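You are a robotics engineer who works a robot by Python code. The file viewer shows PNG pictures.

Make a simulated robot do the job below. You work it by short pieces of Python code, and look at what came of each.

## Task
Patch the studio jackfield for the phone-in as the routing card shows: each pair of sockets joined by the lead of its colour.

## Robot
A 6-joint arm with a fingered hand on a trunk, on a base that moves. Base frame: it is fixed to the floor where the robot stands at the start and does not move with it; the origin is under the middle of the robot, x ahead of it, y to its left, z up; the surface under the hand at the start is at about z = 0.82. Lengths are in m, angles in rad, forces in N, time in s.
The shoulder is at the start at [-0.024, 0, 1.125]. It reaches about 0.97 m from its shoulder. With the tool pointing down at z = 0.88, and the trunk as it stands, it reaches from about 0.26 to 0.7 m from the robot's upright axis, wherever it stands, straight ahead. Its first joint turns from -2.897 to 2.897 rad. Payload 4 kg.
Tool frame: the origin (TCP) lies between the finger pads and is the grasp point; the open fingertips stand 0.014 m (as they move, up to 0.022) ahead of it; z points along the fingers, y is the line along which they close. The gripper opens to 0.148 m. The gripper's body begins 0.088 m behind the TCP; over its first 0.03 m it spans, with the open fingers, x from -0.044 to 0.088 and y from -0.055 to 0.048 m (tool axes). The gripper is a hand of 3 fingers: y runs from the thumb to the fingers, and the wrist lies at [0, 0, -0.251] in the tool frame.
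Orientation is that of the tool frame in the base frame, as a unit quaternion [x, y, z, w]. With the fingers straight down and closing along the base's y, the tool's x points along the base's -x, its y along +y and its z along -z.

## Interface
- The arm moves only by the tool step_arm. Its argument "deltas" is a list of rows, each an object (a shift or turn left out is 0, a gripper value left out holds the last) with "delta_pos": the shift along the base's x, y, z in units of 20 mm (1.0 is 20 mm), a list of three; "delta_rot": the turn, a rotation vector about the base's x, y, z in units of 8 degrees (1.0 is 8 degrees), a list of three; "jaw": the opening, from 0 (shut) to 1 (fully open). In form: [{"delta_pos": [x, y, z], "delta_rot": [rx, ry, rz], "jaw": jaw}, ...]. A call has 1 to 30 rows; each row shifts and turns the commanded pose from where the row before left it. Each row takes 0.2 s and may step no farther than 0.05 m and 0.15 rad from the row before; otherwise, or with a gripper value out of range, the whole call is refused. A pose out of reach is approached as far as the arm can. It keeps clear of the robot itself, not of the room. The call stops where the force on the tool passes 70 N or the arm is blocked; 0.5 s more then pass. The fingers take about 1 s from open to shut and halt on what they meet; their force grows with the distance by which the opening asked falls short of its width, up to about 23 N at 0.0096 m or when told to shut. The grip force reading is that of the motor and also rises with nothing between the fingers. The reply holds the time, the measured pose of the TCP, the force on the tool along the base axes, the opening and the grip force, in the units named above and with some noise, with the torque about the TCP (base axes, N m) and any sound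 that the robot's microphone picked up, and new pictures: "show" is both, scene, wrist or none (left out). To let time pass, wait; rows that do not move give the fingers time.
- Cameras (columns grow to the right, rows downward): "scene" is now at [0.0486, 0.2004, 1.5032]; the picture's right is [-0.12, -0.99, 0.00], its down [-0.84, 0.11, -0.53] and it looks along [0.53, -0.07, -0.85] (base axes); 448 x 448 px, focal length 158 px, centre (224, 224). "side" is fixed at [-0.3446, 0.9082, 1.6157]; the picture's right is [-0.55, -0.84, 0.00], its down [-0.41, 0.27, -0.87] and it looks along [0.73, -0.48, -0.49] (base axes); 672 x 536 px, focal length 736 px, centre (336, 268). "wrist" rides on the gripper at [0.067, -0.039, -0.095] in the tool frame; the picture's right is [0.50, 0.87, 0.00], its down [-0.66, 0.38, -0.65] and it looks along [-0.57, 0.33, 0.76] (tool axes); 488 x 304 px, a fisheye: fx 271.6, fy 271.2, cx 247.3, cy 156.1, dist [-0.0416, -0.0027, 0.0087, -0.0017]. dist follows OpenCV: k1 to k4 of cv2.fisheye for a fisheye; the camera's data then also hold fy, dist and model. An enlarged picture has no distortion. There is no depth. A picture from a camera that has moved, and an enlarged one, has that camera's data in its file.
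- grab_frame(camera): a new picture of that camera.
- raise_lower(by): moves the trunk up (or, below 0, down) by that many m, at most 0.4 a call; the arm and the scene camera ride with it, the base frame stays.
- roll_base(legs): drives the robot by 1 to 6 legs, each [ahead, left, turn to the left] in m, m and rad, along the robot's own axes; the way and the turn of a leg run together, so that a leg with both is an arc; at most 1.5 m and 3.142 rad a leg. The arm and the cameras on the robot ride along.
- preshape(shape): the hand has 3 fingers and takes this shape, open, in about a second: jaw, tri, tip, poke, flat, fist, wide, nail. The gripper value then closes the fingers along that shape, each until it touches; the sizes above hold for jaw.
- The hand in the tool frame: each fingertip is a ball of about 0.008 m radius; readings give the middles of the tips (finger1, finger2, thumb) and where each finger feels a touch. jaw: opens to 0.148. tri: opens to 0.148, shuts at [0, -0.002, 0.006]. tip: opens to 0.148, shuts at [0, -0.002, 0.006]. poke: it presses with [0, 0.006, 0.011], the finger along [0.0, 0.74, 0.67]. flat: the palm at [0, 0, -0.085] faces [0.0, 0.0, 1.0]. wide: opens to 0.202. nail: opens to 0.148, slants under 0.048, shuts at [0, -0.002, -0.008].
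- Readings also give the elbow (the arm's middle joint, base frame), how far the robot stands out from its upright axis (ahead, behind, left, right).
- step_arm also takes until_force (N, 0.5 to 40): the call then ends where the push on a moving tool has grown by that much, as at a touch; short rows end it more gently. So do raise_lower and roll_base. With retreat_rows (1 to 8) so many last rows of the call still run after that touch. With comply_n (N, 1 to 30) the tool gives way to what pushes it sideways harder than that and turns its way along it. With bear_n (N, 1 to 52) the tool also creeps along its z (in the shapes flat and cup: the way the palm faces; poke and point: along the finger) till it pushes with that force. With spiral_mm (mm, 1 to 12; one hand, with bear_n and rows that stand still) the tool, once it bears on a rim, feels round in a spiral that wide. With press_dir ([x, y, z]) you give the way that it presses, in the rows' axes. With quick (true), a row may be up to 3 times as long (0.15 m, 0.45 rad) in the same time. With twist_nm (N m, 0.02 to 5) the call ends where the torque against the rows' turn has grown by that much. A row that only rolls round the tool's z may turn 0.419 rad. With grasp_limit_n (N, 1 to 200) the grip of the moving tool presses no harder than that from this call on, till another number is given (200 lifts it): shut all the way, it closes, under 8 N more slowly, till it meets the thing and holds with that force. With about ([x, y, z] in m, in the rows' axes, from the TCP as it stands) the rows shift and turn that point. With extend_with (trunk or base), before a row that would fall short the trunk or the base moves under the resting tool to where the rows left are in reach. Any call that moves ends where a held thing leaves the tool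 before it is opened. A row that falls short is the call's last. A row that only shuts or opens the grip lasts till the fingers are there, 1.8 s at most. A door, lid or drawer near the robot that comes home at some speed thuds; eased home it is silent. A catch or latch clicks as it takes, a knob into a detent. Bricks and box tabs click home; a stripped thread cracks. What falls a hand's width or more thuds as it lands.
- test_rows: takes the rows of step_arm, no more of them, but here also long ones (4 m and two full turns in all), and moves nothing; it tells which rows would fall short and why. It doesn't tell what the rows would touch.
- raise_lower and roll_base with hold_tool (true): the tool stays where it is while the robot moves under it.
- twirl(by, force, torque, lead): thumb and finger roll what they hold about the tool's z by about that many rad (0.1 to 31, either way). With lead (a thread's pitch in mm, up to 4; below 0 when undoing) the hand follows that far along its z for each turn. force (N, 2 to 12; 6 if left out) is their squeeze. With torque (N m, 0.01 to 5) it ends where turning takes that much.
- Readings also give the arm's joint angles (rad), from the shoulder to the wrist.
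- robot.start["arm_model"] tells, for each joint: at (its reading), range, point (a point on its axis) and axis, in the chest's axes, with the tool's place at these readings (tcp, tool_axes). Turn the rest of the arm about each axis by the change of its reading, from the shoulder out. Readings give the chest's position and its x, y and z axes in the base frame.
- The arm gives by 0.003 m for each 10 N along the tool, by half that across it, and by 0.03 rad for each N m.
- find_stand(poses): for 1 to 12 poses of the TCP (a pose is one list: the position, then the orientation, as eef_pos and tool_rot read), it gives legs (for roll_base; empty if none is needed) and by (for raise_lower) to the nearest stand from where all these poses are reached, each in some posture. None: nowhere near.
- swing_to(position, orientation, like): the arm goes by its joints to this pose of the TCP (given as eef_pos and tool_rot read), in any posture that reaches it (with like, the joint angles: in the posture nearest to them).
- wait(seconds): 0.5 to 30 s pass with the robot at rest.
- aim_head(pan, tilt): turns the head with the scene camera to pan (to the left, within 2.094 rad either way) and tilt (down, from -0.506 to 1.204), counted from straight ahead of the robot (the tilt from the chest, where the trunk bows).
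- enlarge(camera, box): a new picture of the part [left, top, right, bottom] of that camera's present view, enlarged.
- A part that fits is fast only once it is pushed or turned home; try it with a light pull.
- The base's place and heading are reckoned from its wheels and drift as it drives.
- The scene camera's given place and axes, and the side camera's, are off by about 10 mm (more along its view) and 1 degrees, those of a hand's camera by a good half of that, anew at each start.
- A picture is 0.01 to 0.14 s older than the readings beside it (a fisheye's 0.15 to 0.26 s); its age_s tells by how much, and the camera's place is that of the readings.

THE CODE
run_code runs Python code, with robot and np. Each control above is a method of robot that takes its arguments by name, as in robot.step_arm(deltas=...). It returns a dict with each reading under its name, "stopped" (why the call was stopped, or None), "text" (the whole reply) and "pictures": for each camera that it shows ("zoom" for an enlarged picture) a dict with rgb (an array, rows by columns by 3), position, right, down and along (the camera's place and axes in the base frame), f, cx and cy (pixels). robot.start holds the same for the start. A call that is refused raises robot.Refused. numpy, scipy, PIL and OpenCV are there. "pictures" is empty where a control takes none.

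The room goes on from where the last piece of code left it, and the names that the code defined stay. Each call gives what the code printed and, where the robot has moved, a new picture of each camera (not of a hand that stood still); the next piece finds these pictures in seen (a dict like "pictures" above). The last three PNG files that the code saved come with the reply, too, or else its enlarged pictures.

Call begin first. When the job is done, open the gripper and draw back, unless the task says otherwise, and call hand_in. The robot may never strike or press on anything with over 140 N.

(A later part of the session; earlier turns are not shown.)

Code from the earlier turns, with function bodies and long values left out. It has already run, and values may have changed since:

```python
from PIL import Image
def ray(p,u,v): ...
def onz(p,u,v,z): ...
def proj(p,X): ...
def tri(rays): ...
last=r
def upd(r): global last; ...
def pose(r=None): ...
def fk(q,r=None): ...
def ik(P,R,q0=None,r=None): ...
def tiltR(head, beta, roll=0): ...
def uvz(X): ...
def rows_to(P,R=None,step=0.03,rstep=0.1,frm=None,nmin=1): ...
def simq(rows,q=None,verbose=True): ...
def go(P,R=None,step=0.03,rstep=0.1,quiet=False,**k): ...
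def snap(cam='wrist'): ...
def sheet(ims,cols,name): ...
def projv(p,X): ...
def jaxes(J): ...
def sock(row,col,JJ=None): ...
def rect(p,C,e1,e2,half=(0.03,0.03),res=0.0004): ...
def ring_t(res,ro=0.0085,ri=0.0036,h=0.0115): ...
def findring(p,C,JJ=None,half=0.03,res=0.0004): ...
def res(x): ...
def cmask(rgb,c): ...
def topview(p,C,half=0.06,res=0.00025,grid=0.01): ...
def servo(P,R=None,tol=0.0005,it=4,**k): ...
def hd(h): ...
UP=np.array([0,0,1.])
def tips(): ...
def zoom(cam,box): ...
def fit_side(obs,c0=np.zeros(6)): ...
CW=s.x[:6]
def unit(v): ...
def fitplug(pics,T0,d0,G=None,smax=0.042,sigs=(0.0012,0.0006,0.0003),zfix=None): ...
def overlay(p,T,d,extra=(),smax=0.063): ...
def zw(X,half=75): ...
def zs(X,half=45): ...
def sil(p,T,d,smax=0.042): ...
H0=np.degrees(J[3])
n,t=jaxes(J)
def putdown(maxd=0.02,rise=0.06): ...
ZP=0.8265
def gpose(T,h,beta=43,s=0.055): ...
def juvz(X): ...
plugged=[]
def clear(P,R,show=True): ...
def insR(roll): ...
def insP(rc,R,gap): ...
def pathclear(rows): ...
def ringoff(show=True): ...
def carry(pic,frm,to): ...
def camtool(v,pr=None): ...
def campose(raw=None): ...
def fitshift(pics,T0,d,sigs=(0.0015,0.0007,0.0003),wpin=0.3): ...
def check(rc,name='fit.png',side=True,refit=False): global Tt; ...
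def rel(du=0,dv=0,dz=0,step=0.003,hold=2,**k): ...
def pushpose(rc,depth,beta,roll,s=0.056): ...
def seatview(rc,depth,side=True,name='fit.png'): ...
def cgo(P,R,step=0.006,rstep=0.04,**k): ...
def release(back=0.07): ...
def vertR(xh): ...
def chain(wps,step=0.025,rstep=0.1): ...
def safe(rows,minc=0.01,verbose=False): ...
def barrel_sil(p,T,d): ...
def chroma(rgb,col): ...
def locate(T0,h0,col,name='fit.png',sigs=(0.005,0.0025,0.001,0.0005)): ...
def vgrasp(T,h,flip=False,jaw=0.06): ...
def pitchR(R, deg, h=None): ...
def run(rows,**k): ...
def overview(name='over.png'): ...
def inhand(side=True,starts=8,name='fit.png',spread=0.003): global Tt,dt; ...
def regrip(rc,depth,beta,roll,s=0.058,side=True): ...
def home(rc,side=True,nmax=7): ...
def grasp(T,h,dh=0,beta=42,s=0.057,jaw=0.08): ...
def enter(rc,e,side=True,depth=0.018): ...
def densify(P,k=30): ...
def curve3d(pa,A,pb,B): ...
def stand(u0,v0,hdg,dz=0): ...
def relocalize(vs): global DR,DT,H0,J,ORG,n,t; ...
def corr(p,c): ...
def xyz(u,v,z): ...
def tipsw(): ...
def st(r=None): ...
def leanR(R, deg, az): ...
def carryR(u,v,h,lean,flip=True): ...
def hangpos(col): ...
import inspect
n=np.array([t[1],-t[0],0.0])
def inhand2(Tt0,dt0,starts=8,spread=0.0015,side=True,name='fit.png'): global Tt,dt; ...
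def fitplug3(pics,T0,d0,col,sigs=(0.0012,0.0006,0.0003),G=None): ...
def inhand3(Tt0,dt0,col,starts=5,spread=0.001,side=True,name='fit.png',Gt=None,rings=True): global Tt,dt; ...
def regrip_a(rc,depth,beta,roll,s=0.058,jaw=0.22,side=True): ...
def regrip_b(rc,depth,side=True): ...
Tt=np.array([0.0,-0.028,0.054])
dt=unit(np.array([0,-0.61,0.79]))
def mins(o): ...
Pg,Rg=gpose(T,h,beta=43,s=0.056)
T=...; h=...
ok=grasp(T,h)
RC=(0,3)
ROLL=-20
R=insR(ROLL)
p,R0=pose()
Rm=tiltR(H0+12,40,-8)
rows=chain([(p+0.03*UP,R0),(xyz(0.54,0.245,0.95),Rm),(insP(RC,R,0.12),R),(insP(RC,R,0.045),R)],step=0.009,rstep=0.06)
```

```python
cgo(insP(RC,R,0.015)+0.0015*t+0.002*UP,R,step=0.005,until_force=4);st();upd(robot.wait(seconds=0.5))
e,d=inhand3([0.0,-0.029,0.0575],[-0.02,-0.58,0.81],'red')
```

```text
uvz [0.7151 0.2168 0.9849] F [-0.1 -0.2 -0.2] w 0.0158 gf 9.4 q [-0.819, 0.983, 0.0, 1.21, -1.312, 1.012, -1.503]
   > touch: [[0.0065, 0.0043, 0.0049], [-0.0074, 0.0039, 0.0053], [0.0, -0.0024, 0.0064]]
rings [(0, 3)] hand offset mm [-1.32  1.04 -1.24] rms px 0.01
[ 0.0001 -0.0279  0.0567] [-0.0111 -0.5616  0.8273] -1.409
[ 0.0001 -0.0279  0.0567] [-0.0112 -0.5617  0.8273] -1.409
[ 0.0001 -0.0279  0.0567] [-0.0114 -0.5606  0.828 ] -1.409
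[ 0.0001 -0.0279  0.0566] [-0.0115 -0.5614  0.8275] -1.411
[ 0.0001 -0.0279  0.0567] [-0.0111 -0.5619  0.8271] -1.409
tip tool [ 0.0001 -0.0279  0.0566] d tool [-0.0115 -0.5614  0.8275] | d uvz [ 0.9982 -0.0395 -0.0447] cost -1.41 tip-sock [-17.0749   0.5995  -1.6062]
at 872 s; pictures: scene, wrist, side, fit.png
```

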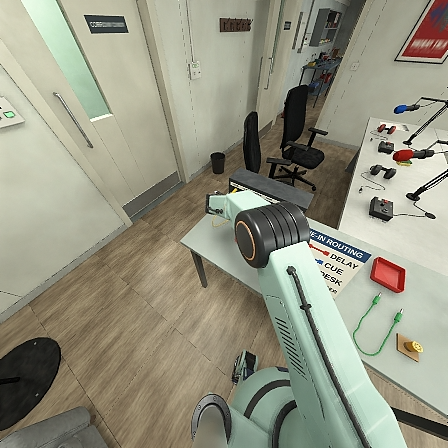

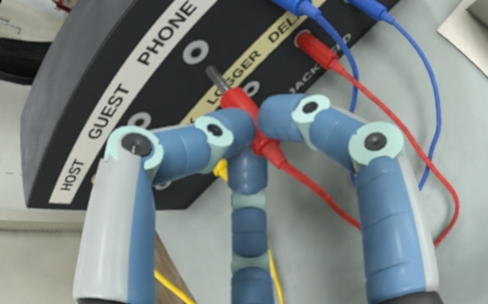

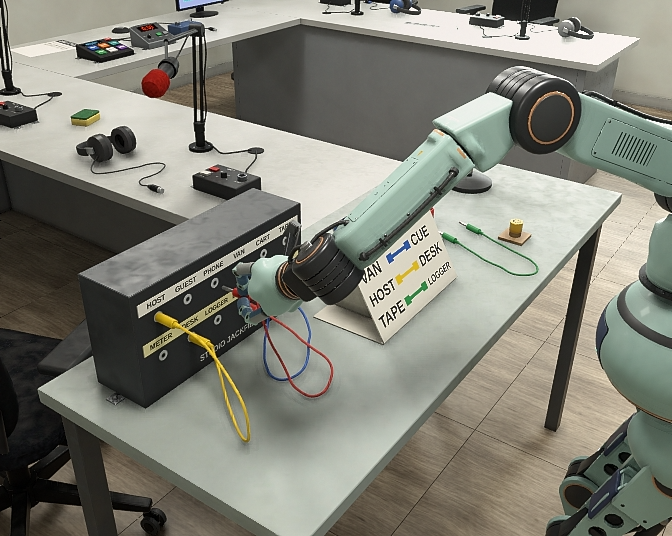

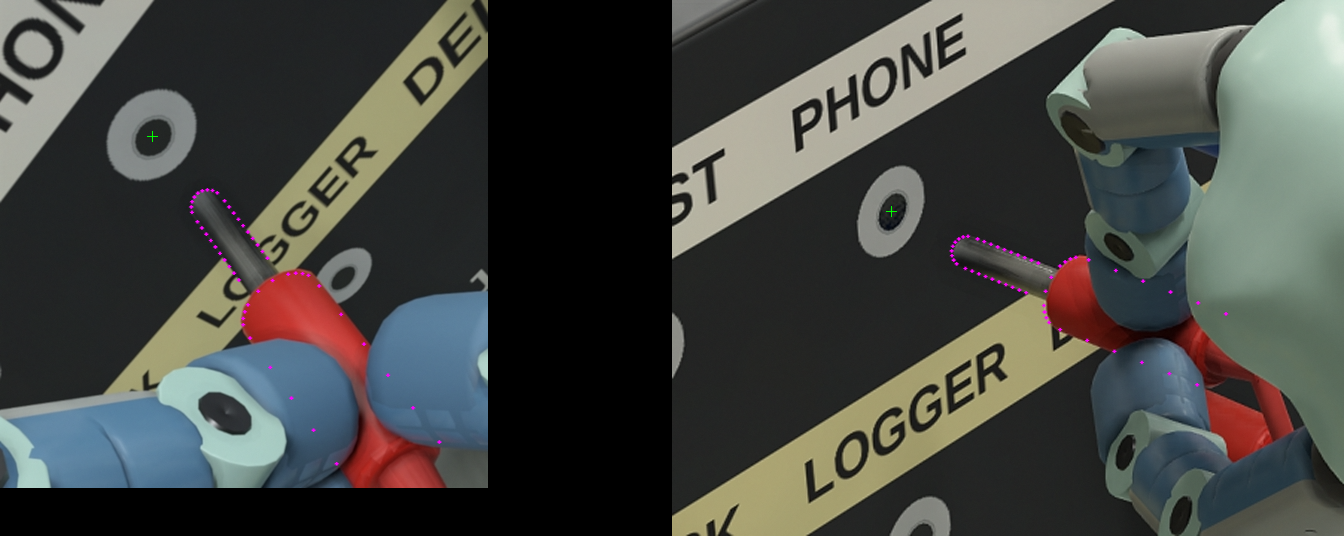

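```python
R=insR(ROLL);dl=ringoff()
cgo(insP(RC,R,0.010)-dl,R,step=0.004,until_force=4)
e,dl=check(RC,refit=True);e,dl=enter(RC,e)
```

```text
rings [(0, 3)] hand offset mm [-1.19  0.92 -1.14] rms px 0.0
rings [(0, 3), (1, 1)] hand offset mm [-3.98  0.64 -0.14] rms px 0.03
refit shift mm [ 2.5186 -0.1934 -2.6461]
Tt [-0.0007 -0.0272  0.0602]
tip-socket mm [-10.5   0.3   0. ] d [ 1.     0.006 -0.   ]
rings [(0, 3), (1, 1)] hand offset mm [-2.32  1.53  1.29] rms px 0.04
refit shift mm [-0.4216  0.0309  0.3714]
Tt [-0.0006 -0.0273  0.0596]
tip-socket mm [-6.4  0.8  0.8] d [ 1.     0.005 -0.   ]
rings [(0, 3), (1, 1)] hand offset mm [-2.37  2.16  1.47] rms px 0.2
refit shift mm [ 0.9418 -0.7682 -0.0477]
Tt [ 0.0001 -0.0275  0.0606]
tip-socket mm [-4.9 -0.8 -0.3] d [ 1.     0.007 -0.001]
uvz [0.7415 0.2126 0.9832] F [-0.6  0.3 -0.3] w 0.016 gf 10.0 q [-0.784, 0.997, 0.0, 1.203, -1.398, 0.962, -1.484]
   > touch: [[0.0065, 0.0049, 0.0049], [-0.007, 0.0047, 0.005], [0.0, -0.0035, 0.0061]]
rings [(1, 1)] hand offset mm [-1.15  0.71 -0.08] rms px 0.01
tip-socket mm [11.1 -0.6 -1.2] d [ 1.     0.007 -0.002]
STOPPED stopped in row 7: the force on the tool changed by as much as was asked; the commanded pos
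uvz [0.7449 0.2122 0.9835] F [-2.2  0.  -0.6] w 0.0164 gf 8.5 q [-0.778, 1.0, 0.0, 1.194, -1.396, 0.958, -1.491]
   > touch: [[0.007, 0.0048, 0.0032], [-0.0071, 0.005, 0.0051], [-0.0002, -0.0021, 0.0061]]
   > stopped in row 7: the force on the tool changed by as much as was asked; the commanded pose now lies on the row's line, as far alo
w 0.0164 gf 8.5 tips [[0.0129, 0.0042, 0.004], [-0.0127, 0.0031, 0.0043], [0.0007, -0.0076, 0.002]] r [0.0136 0.0131 0.0076]
rings [(1, 1)] hand offset mm [-2.13  1.07 -0.26] rms px 0.01
tip-socket mm [14.2 -0.8 -0.9] d [ 1.     0.006 -0.001]
at 883 s; pictures: scene, wrist, side, fit.png
```

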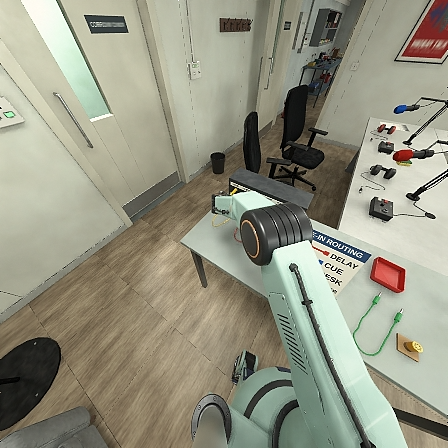

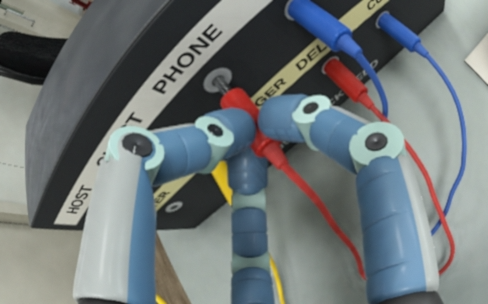

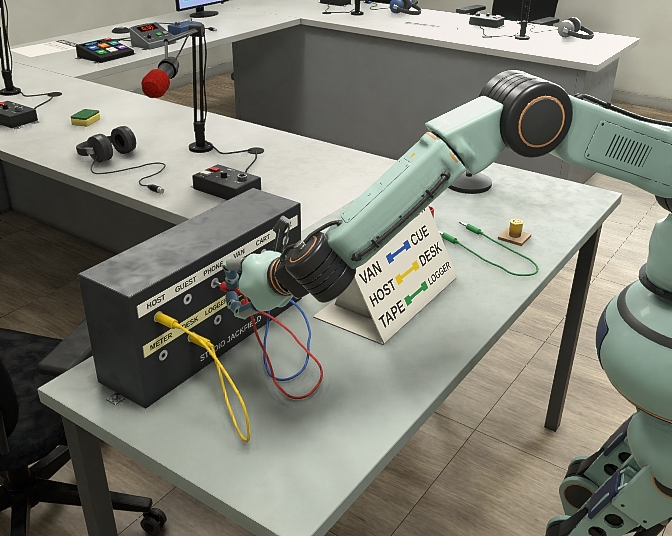

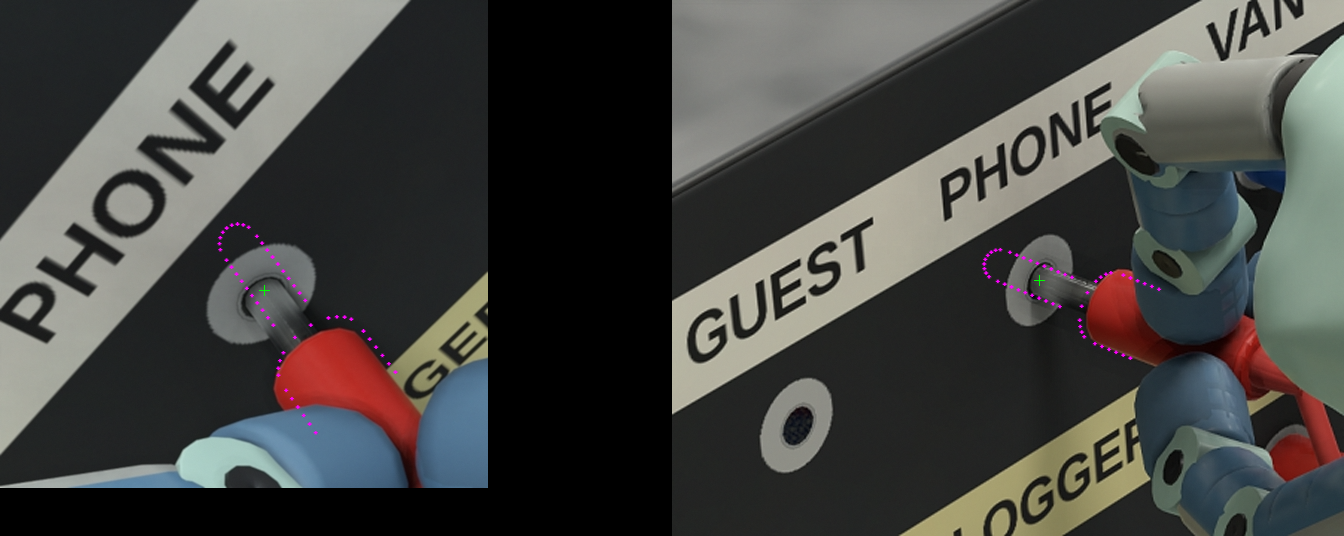

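```python
ROLL=-25
regrip_a(RC,0.012,32,ROLL)
```

```text
rings [(1, 1)] hand offset mm [-2.03  1.07 -0.2 ] rms px 0.01
{'table': (0.126, 'f2k'), 'card': (0.138, 'f1k'), 'box': (0.032, 'tht'), (1, 5): (0.114, 'f1d'), (1, 2): (0.053, 'f2k'), (0, 1): (0.074, 'f2k'), (0, 4): (0.022, 'f1d'), (1, 4): (0.074, 'f1d')}
rings [(1, 1)] hand offset mm [-1.82  1.74  0.39] rms px 0.01
err [-0.6573  0.2086  0.8827]
uvz [0.7468 0.2097 0.9764] F [ 0.  -0.2  0.3] w 0.033 gf 0.0 q [-0.784, 1.038, 0.0, 1.173, -1.445, 1.007, -1.52]
rings [(1, 1)] hand offset mm [-1.26  0.49 -0.32] rms px 0.0
at 888 s; pictures: scene, wrist, side, fit.png
```

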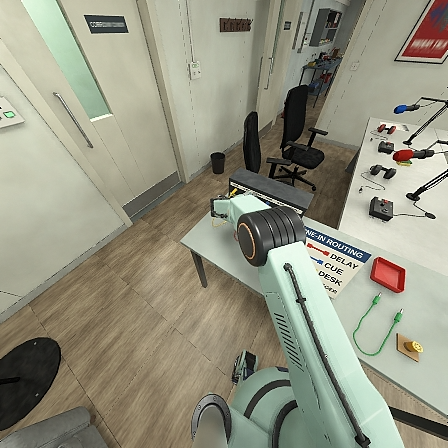

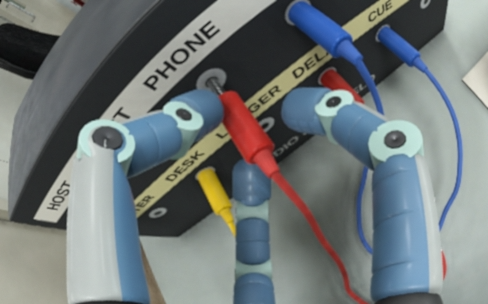

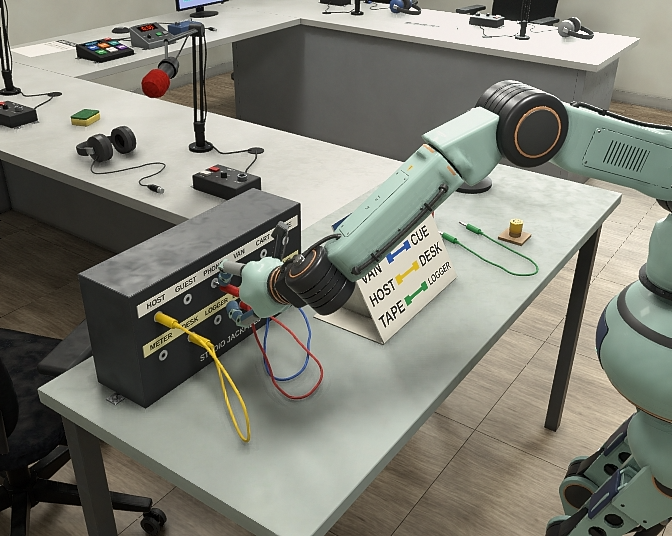

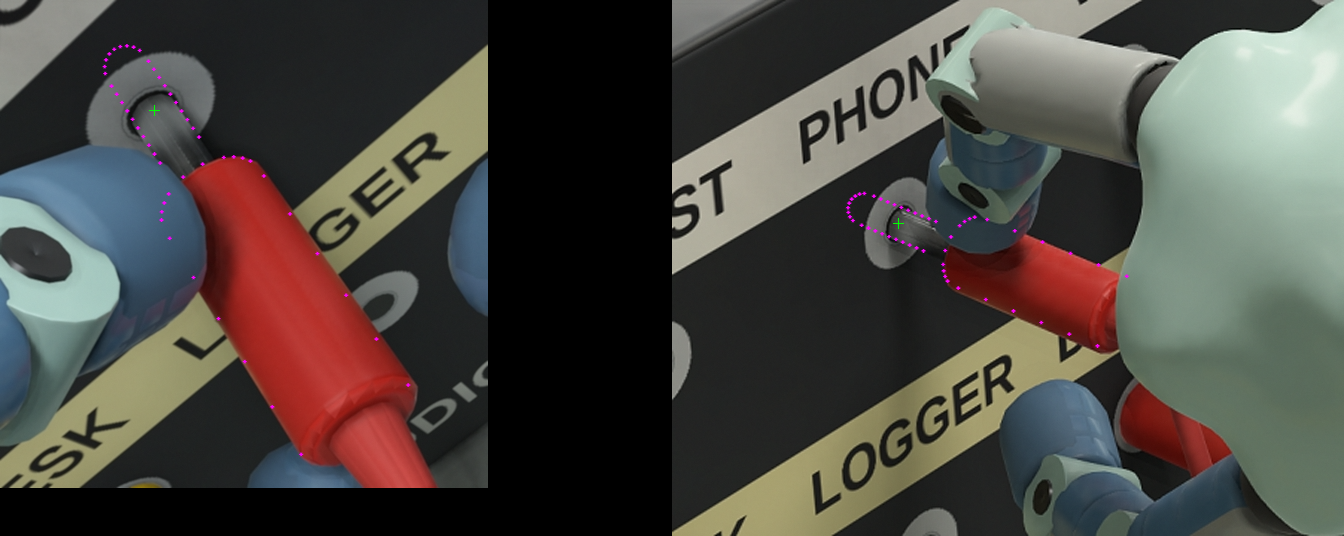

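```python
def Fm(): return uvz(np.array(last.get('mean force',last['force'])))
def home2(rc,side=True,nmax=9):
    snapped=False
    for i in range(nmax):
        F=Fm();lat=np.clip(F[1:]*0.00015,-0.0007,0.0007)*(np.abs(F[1:])>1.2)
        rel(0.004,lat[0],lat[1],step=0.001,until_force=10);F=Fm();st()
        if 'snap' in last['text'] or 'click' in last['text']: snapped=True;break
        if F[0]<-20 or (last['stopped'] and 'left the tool' in last['stopped']): break
    if snapped:
        rel(0.002,step=0.001,until_force=6);print('after snap',Fm().round(1))
        k=0
        for i in range(10):
            rel(-0.0015,step=0.001,hold=3);k+=1;F=Fm()
            if 'heard' in last['text']: st()
            if F[0]>2.5 or last['stopped']: break
        print('pull',F.round(1),'after',k)
        rel(0.004,step=0.001);st()
    seatview(rc,0.030,side=side);return snapped
regrip_b(RC,0.012)
if last['grip_force']>5: print(home2(RC))
```

```text
uvz [0.7469 0.2105 0.9764] F [0.4 0.7 0.8] w 0.0234 gf 22.9 q [-0.785, 1.038, 0.0, 1.175, -1.45, 1.007, -1.517]
   > touch: [[0.0059, 0.0024, 0.0009], [-0.0074, 0.0039, 0.0021], [0.0003, -0.0122, 0.0061]]
w 0.0234 gf 22.9 tips [[0.0098, 0.0051, 0.0035], [-0.0112, 0.0062, 0.0027], [-0.0002, -0.0152, 0.0039]] r [0.011  0.0128 0.0152]
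rings [(1, 1)] hand offset mm [-1.64  0.62 -0.42] rms px 0.01
uvz [0.7504 0.2114 0.9784] F [-4.1  1.1  1.4] w 0.0233 gf 23.4 q [-0.782, 1.042, 0.0, 1.164, -1.445, 1.004, -1.525]
   > touch: [[0.0061, 0.0034, 0.0007], [-0.0072, 0.0054, 0.0012], [0.0004, -0.0113, 0.0052]]
uvz [0.7534 0.2126 0.9773] F [-3.7  0.   1.2] w 0.0233 gf 23.2 q [-0.778, 1.052, 0.0, 1.141, -1.438, 1.005, -1.539]
   > touch: [[0.0058, 0.0038, 0.0011], [-0.0066, 0.0041, 0.0021], [0.0003, -0.0106, 0.0045]]
uvz [0.7557 0.212  0.978 ] F [-6.9  0.7  0.3] w 0.0224 gf 22.8 q [-0.775, 1.054, 0.0, 1.136, -1.438, 1.0, -1.546]
   > touch: [[0.0063, 0.0049, 0.0031], [-0.0073, 0.0051, 0.0026], [0.0001, -0.0102, 0.005]]
uvz [0.7572 0.2129 0.9781] F [-10.9  -0.7   0.8] w 0.0222 gf 22.9 q [-0.771, 1.059, 0.0, 1.122, -1.433, 1.0, -1.557]
   > touch: [[0.0063, 0.0035, 0.0016], [-0.0072, 0.0063, 0.0016], [-0.0001, -0.0099, 0.0051]]
uvz [0.7617 0.2127 0.9771] F [-10.   -0.3   1.9] w 0.0222 gf 23.1 q [-0.766, 1.068, 0.0, 1.103, -1.429, 0.997, -1.567]
   > touch: [[0.0063, 0.0048, 0.0018], [-0.0079, 0.0061, 0.0017], [0.0, -0.0086, 0.0051]]
uvz [0.766  0.2128 0.9782] F [-10.6  -0.3   0.3] w 0.0219 gf 22.3 q [-0.763, 1.073, 0.0, 1.091, -1.426, 0.995, -1.581]
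   > touch: [[0.0058, 0.005, 0.0023], [-0.0062, 0.0051, 0.0026], [0.0007, -0.0092, 0.0049]]
uvz [0.7693 0.2122 0.9783] F [-13.1  -1.6   1.2] w 0.0219 gf 22.7 q [-0.759, 1.08, 0.0, 1.075, -1.422, 0.993, -1.59]
   > touch: [[0.006, 0.0065, 0.0023], [-0.0068, 0.0074, 0.0022], [-0.0007, -0.0095, 0.0048]]
   > heard: snap
after snap [-16.9  -1.7   0.1]
pull [3.4 0.6 0.9] after 7
uvz [0.7687 0.2115 0.9777] F [-5.2 -1.4 -1.2] w 0.0224 gf 22.8 q [-0.761, 1.075, 0.0, 1.087, -1.428, 0.993, -1.581]
   > touch: [[0.0064, 0.005, 0.0015], [-0.0073, 0.0058, 0.002], [-0.0008, -0.0098, 0.0049]]
rings [(1, 1), (1, 6)] hand offset mm [-0.23  1.28 -1.42] rms px 0.65
True
at 912 s; pictures: scene, wrist, side, fit.png
```

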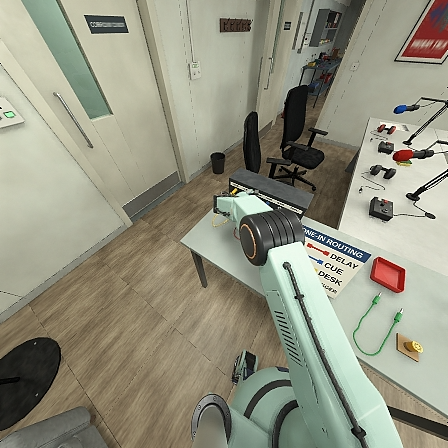

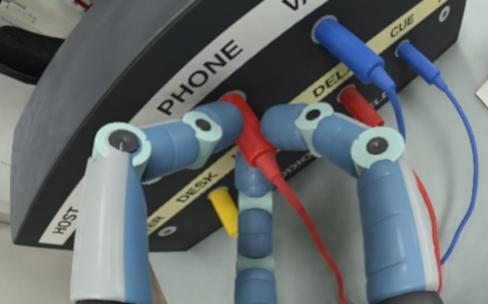

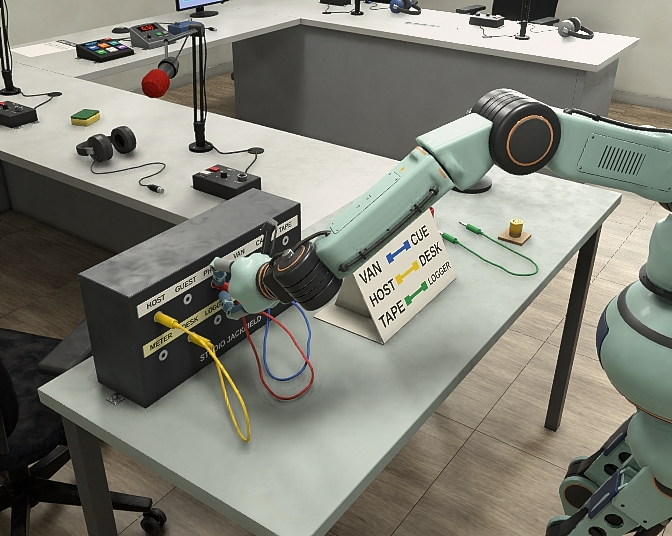

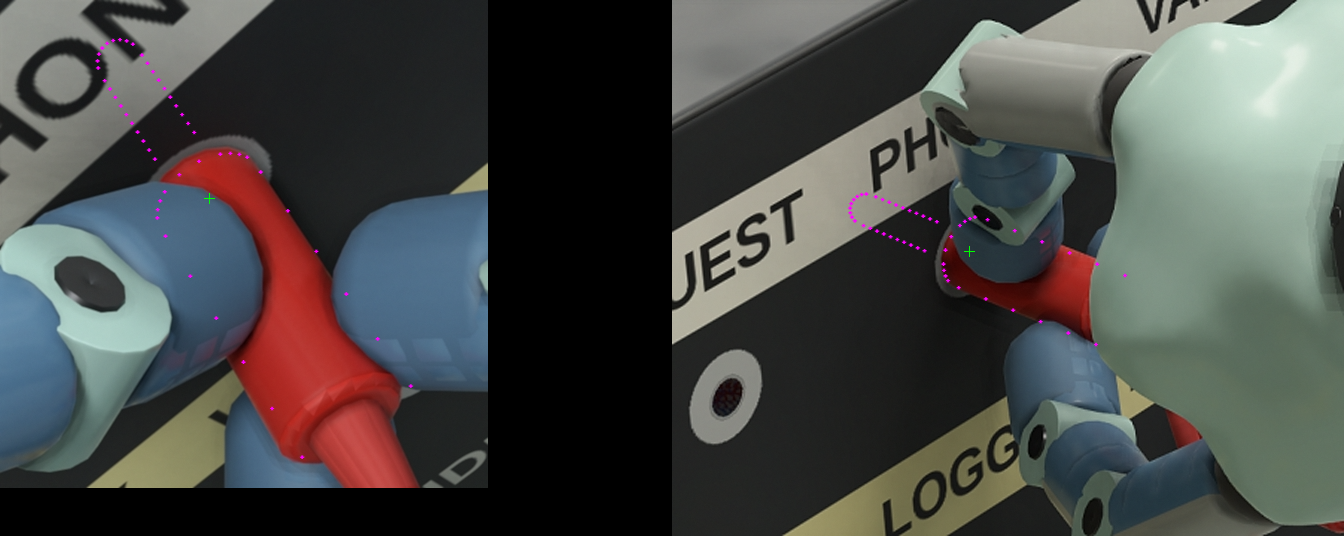

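```python
upd(robot.step_arm(deltas=[{'jaw':0.19},{},{}]));rel(-0.004,hold=0)
upd(robot.step_arm(deltas=[{'jaw':0.27,'delta_pos':(-0.004*n/0.02).tolist()},{},{}]));st()
p,R=pose();D=unit(R.apply([0,-0.35,-1]))
run(rows_to(p+0.08*D,step=0.006),until_force=4);st()
plugged.append(RC);seatview(RC,0.030)
p,R=pose()
rows=chain([(xyz(0.60,0.2,1.10),tiltR(H0,50,0)),(xyz(0.50,0.0,1.20),tiltR(H0,70,0))],step=0.02,rstep=0.1)
if safe(rows): run(rows);st()
overview()
```

```text
uvz [0.7615 0.2117 0.9782] F [-0.3 -0.  -0.4] w 0.0392 gf 0.0 q [-0.766, 1.059, 0.0, 1.119, -1.433, 0.997, -1.562]
uvz [0.7111 0.2375 1.0343] F [ 1.1  0.1 -0.4] w 0.0392 gf 0.0 q [-0.862, 0.953, 0.0, 1.176, -1.36, 1.082, -1.6]
rings [(1, 1)] hand offset mm [-1.32  1.43 -0.02] rms px 0.01
path clearance {'table': (0.198, 'f2d'), 'card': (0.167, 'f1k'), 'box': (0.082, 'tht'), (1, 5): (0.183, 'f1d'), (1, 2): (0.124, 'f2d'), (0, 1): (0.096, 'f2d'), (0, 4): (0.09, 'f1t'), (1, 4): (0.148, 'f1t'), (0, 3): (0.059, 'f2t')}
ik err 0.0 min|q5| 0.79 end q [-0.65 -0.1   0.    1.99 -0.37  0.95 -2.19]
uvz [0.5005 0.0007 1.1992] F [ 0.6 -0.1  0.5] w 0.0392 gf 0.1 q [-0.649, -0.108, 0.0, 2.0, -0.368, 0.948, -2.183]
at 924 s; pictures: scene, wrist, side, fit.png, over.png
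```

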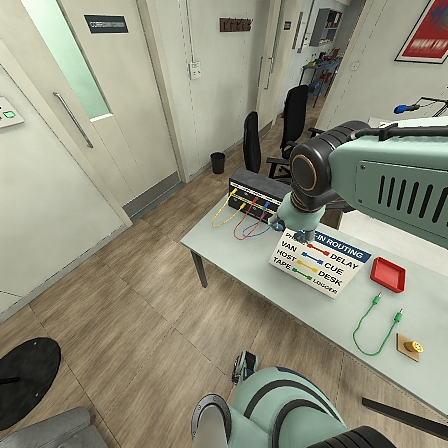

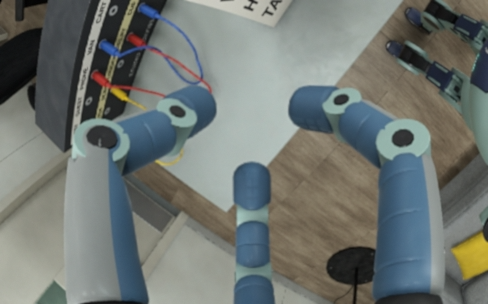

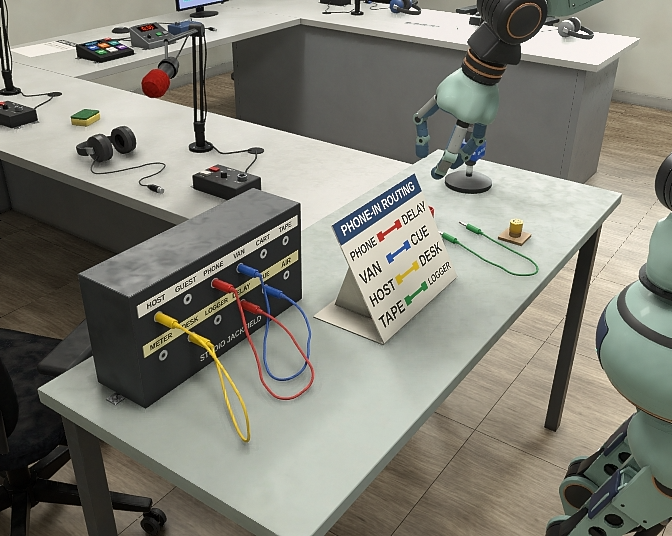

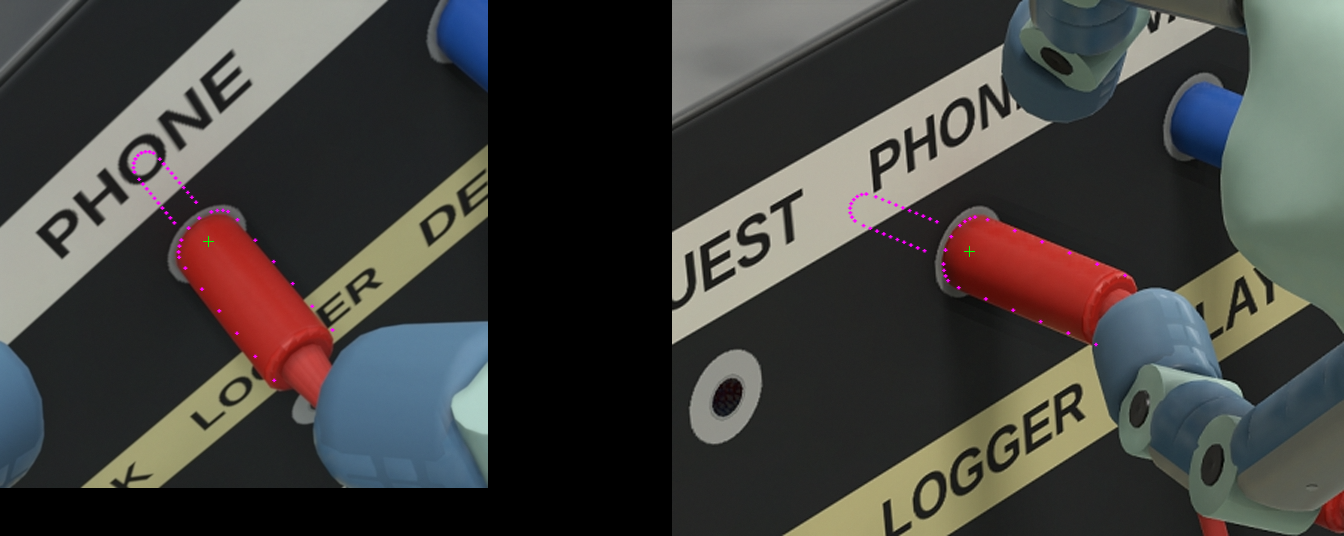

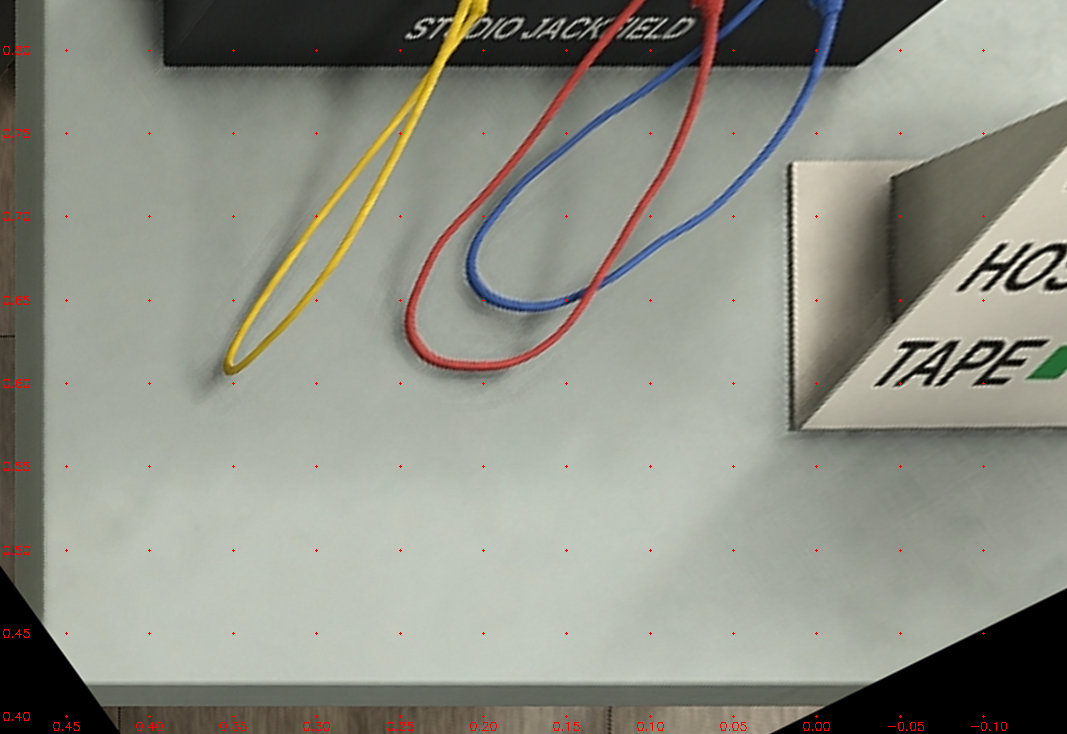

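```python
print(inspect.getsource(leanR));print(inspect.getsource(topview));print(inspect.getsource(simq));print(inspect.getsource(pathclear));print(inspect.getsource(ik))
Rv=vertR(H0-9+180)
rows=chain([(xyz(0.53,-0.25,1.18),vertR(H0-9+200)),(xyz(0.62,-0.46,1.10),Rv),(xyz(0.63,-0.46,0.97),Rv)],step=0.025,rstep=0.1)
print(safe(rows))
```

```text
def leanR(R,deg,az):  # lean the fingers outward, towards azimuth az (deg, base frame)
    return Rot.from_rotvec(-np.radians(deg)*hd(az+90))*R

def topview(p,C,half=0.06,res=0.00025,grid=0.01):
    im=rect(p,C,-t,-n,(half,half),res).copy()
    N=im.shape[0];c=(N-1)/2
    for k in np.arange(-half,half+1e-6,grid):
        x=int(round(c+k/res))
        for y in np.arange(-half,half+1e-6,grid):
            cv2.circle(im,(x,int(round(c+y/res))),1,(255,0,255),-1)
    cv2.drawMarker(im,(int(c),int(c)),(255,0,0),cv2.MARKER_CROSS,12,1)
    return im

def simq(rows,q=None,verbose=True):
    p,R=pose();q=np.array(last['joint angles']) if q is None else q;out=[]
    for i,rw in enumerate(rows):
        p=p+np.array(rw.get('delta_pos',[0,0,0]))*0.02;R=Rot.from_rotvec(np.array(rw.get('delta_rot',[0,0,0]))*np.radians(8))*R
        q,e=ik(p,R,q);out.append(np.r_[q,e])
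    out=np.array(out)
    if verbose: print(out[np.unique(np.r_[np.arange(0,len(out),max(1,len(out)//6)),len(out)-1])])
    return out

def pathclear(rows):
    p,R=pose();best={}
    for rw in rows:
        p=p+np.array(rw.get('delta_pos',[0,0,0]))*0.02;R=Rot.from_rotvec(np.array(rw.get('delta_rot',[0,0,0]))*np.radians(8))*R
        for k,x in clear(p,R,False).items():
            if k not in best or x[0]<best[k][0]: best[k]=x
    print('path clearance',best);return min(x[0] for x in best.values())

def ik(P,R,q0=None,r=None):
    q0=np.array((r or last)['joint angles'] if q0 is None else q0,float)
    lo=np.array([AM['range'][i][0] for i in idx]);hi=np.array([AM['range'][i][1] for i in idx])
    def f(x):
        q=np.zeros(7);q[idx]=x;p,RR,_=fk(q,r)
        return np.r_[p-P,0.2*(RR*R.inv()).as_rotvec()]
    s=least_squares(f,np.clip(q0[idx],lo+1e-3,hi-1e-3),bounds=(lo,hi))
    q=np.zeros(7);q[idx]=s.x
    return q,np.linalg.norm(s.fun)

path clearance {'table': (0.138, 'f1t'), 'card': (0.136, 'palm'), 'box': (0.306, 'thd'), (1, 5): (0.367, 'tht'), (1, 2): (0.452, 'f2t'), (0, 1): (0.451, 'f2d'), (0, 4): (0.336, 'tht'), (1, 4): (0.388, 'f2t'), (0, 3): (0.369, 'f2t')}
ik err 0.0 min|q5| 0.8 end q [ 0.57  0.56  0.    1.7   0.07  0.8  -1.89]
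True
at 924 s; pictures: none, as the robot has not moved
```

```python
run(rows);st();upd(robot.wait(seconds=0.5))
w=corr(snap(),CW)
Image.fromarray(topview(w,xyz(0.62,-0.46,0.826),half=0.18,res=0.0005,grid=0.02)).save('top.png')
```

```text
uvz [ 0.6324 -0.4619  0.9695] F [ 0.5 -1.5  0.3] w 0.0392 gf 0.2 q [0.567, 0.574, 0.0, 1.686, 0.077, 0.81, -1.901]
at 932 s; pictures: scene, wrist, side, top.png
```

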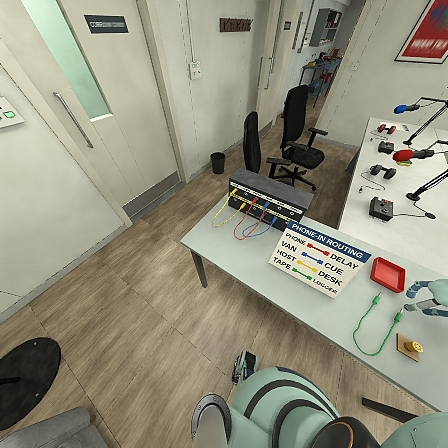

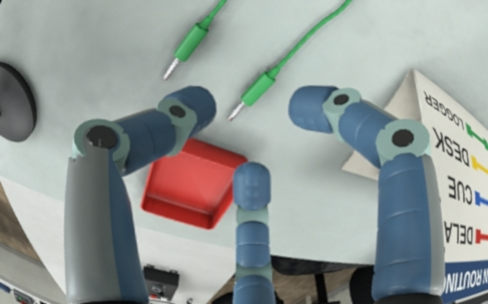

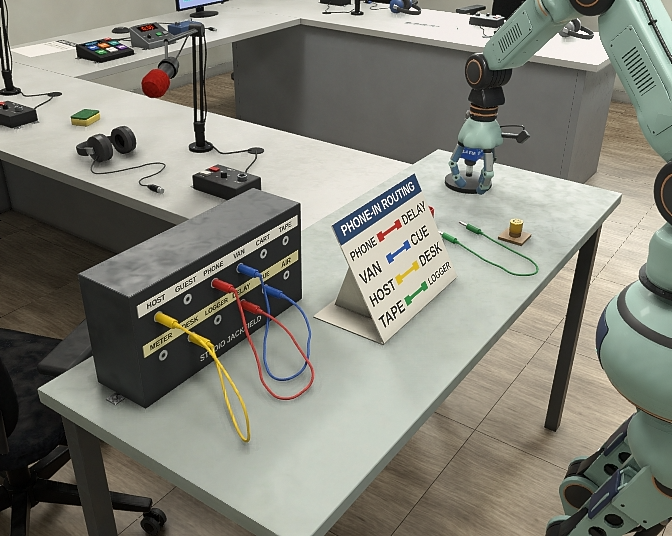

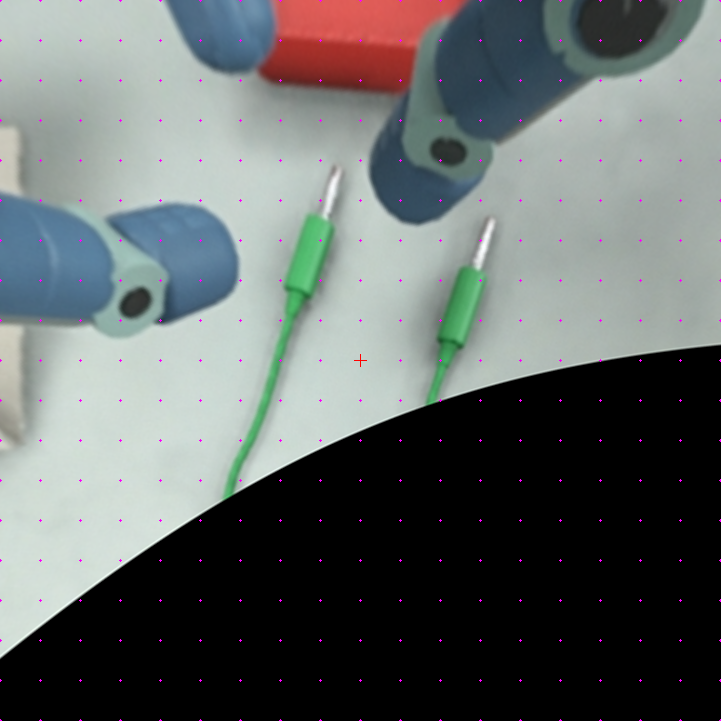

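```python
T=xyz(0.691,-0.526,ZP);h=H0-19
C=T-0.048*hd(h);Pv=np.r_[C[:2],0.885];Ph=np.r_[C[:2],0.98]
rows=chain([(Ph,vertR(h+120)),(Ph,vertR(h+60)),(Ph,vertR(h)),(Pv,vertR(h))],step=0.015,rstep=0.14)
if safe(rows):
    run(rows);st();upd(robot.wait(seconds=0.5));T,h=locate(T,h,'green')
    w=corr(snap(),CW);Image.fromarray(topview(w,xyz(0.58,-0.47,0.826),half=0.18,res=0.0005,grid=0.02)).save('top.png')
```

```text
path clearance {'table': (0.053, 'tht'), 'card': (0.125, 'cam'), 'box': (0.393, 'cam'), (1, 5): (0.515, 'cam'), (1, 2): (0.699, 'cam'), (0, 1): (0.747, 'cam'), (0, 4): (0.558, 'cam'), (1, 4): (0.576, 'cam'), (0, 3): (0.621, 'cam')}
ik err 0.0 min|q5| 0.72 end q [0.63 0.79 0.   1.56 0.08 0.72 1.35]
uvz [ 0.6438 -0.5089  0.8838] F [-0.4  0.5 -0.6] w 0.0392 gf 0.0 q [0.627, 0.791, 0.0, 1.562, 0.086, 0.724, 1.342]
plug tip uvz [ 0.6938 -0.5352  0.8265] rel heading -18.2 cost -0.66
at 940 s; pictures: scene, wrist, side, fit.png, top.png
```

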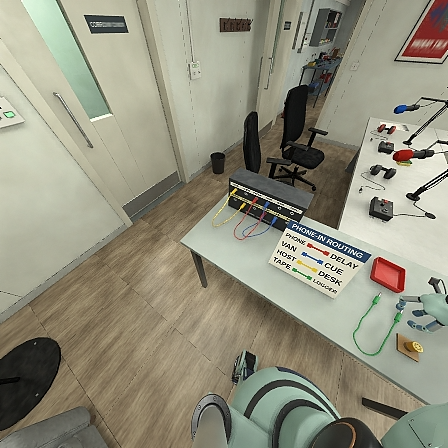

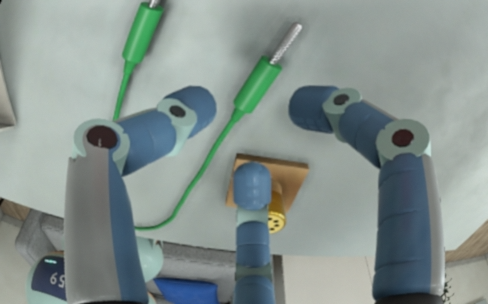

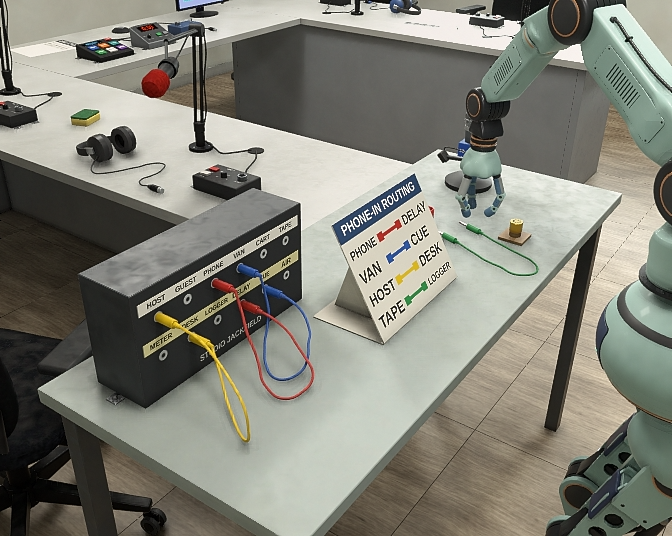

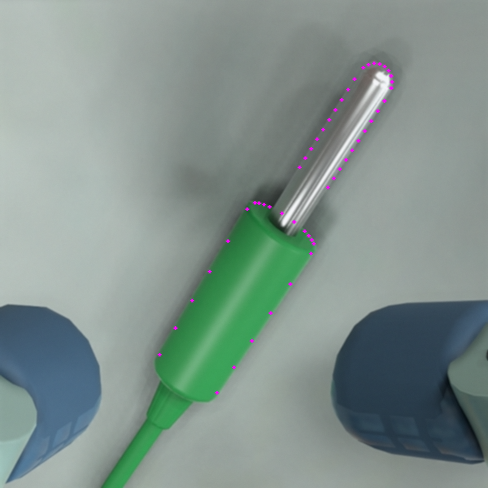

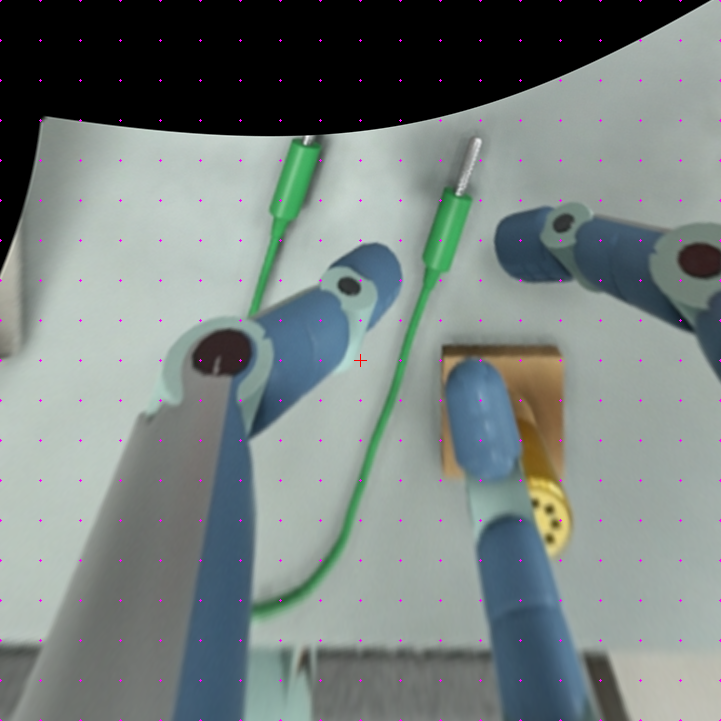

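```python
C=T-0.048*hd(h);Pv=np.r_[C[:2],0.885];Ph=np.r_[C[:2],0.97]
rows=chain([(Ph,vertR(h)),(Ph,vertR(h+60)),(Ph,vertR(h+120)),(Ph,vertR(h+180)),(Pv,vertR(h+180))],step=0.015,rstep=0.14)
if safe(rows):
    run(rows);st();upd(robot.wait(seconds=0.5));T,h=locate(T,h,'green')
    z_=zoom('side',[420,150,570,270]);Image.fromarray(z_['rgb']).save('z.png')
```

```text
path clearance {'table': (0.053, 'tht'), 'card': (0.126, 'cam'), 'box': (0.395, 'cam'), (1, 5): (0.515, 'cam'), (1, 2): (0.699, 'cam'), (0, 1): (0.749, 'cam'), (0, 4): (0.559, 'cam'), (1, 4): (0.576, 'cam'), (0, 3): (0.622, 'cam')}
ik err 0.0 min|q5| 0.72 end q [ 0.63  0.8   0.    1.55  0.08  0.72 -1.81]
uvz [ 0.6466 -0.5133  0.884 ] F [-0.2  0.1  0.1] w 0.0392 gf 0.0 q [0.634, 0.801, 0.0, 1.545, 0.089, 0.73, -1.815]
plug tip uvz [ 0.6938 -0.532   0.8265] rel heading -17.8 cost -0.51
at 948 s; pictures: scene, wrist, side, fit.png, z.png
```

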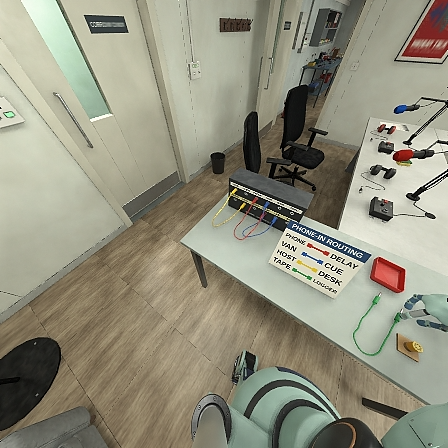

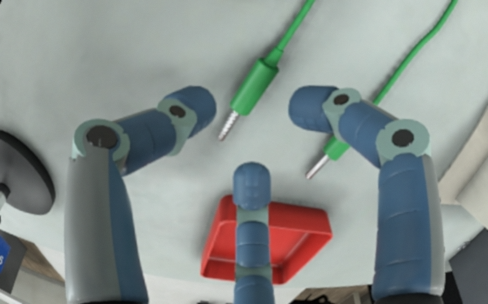

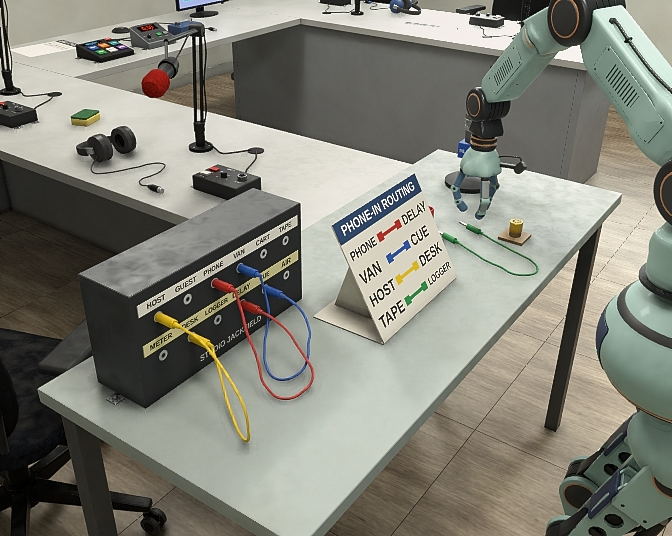

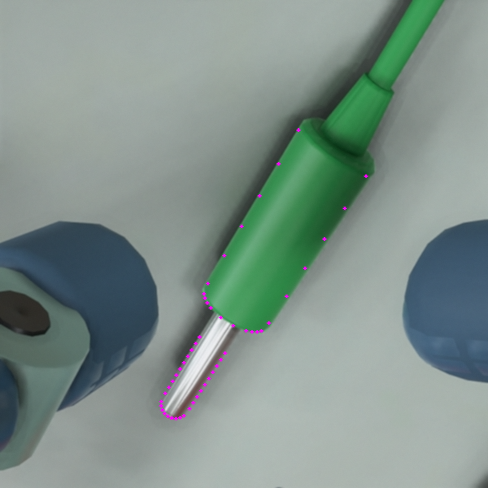

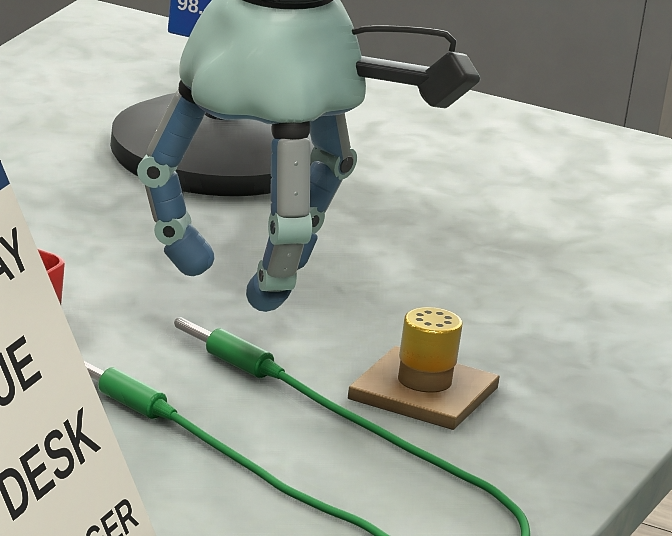

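```python
ok=vgrasp(T,h,flip=False)
if ok:
    rel(0,0.012,0.04,step=0.004);st();tips()
    z_=zoom('side',[420,170,570,290]);Image.fromarray(z_['rgb']).save('z.png')
```

```text
lateral err mm [-0.5691  0.0232  0.    ]
STOPPED stopped in row 8: the force on the tool changed by as much as was asked; the commanded pos
uvz [ 0.6471 -0.506   0.8345] F [ 0.1 -0.   0.4] w 0.0397 gf 0.0 q [0.613, 0.883, 0.0, 1.548, 0.089, 0.634, -1.808]
   > touch: [-, -, [0.0021, -0.0292, 0.0155]]
   > stopped in row 8: the force on the tool changed by as much as was asked; the commanded pose now lies on the row's line, as far alo
[[ 0.6287 -0.4849  0.829 ]
 [ 0.6744 -0.5001  0.8283]
 [ 0.6383 -0.5322  0.8286]]
uvz [ 0.6472 -0.5059  0.8344] F [-0.1 -0.2  1. ] w 0.0156 gf 17.1 q [0.613, 0.883, 0.0, 1.548, 0.089, 0.634, -1.808]
   > touch: [[0.0036, 0.0054, 0.0044], -, [-0.0004, -0.0103, 0.0066]]
w 0.0156 gf 17.1 tips [[0.0043, 0.0089, 0.002], [-0.006, 0.0087, 0.0017], [-0.0003, -0.0147, 0.0072]] r [0.0099 0.0106 0.0147]
uvz [ 0.6487 -0.4934  0.8747] F [0.1 0.2 0.1] w 0.0157 gf 15.6 q [0.599, 0.796, 0.0, 1.585, 0.082, 0.682, -1.785]
   > touch: [[0.0032, 0.0047, 0.0047], -, [-0.0004, -0.0112, 0.0077]]
w 0.0157 gf 15.6 tips [[0.0043, 0.0089, 0.002], [-0.0055, 0.0083, 0.0017], [-0.0003, -0.0147, 0.0072]] r [0.0099 0.01   0.0147]
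at 959 s; pictures: scene, wrist, side, z.png
```

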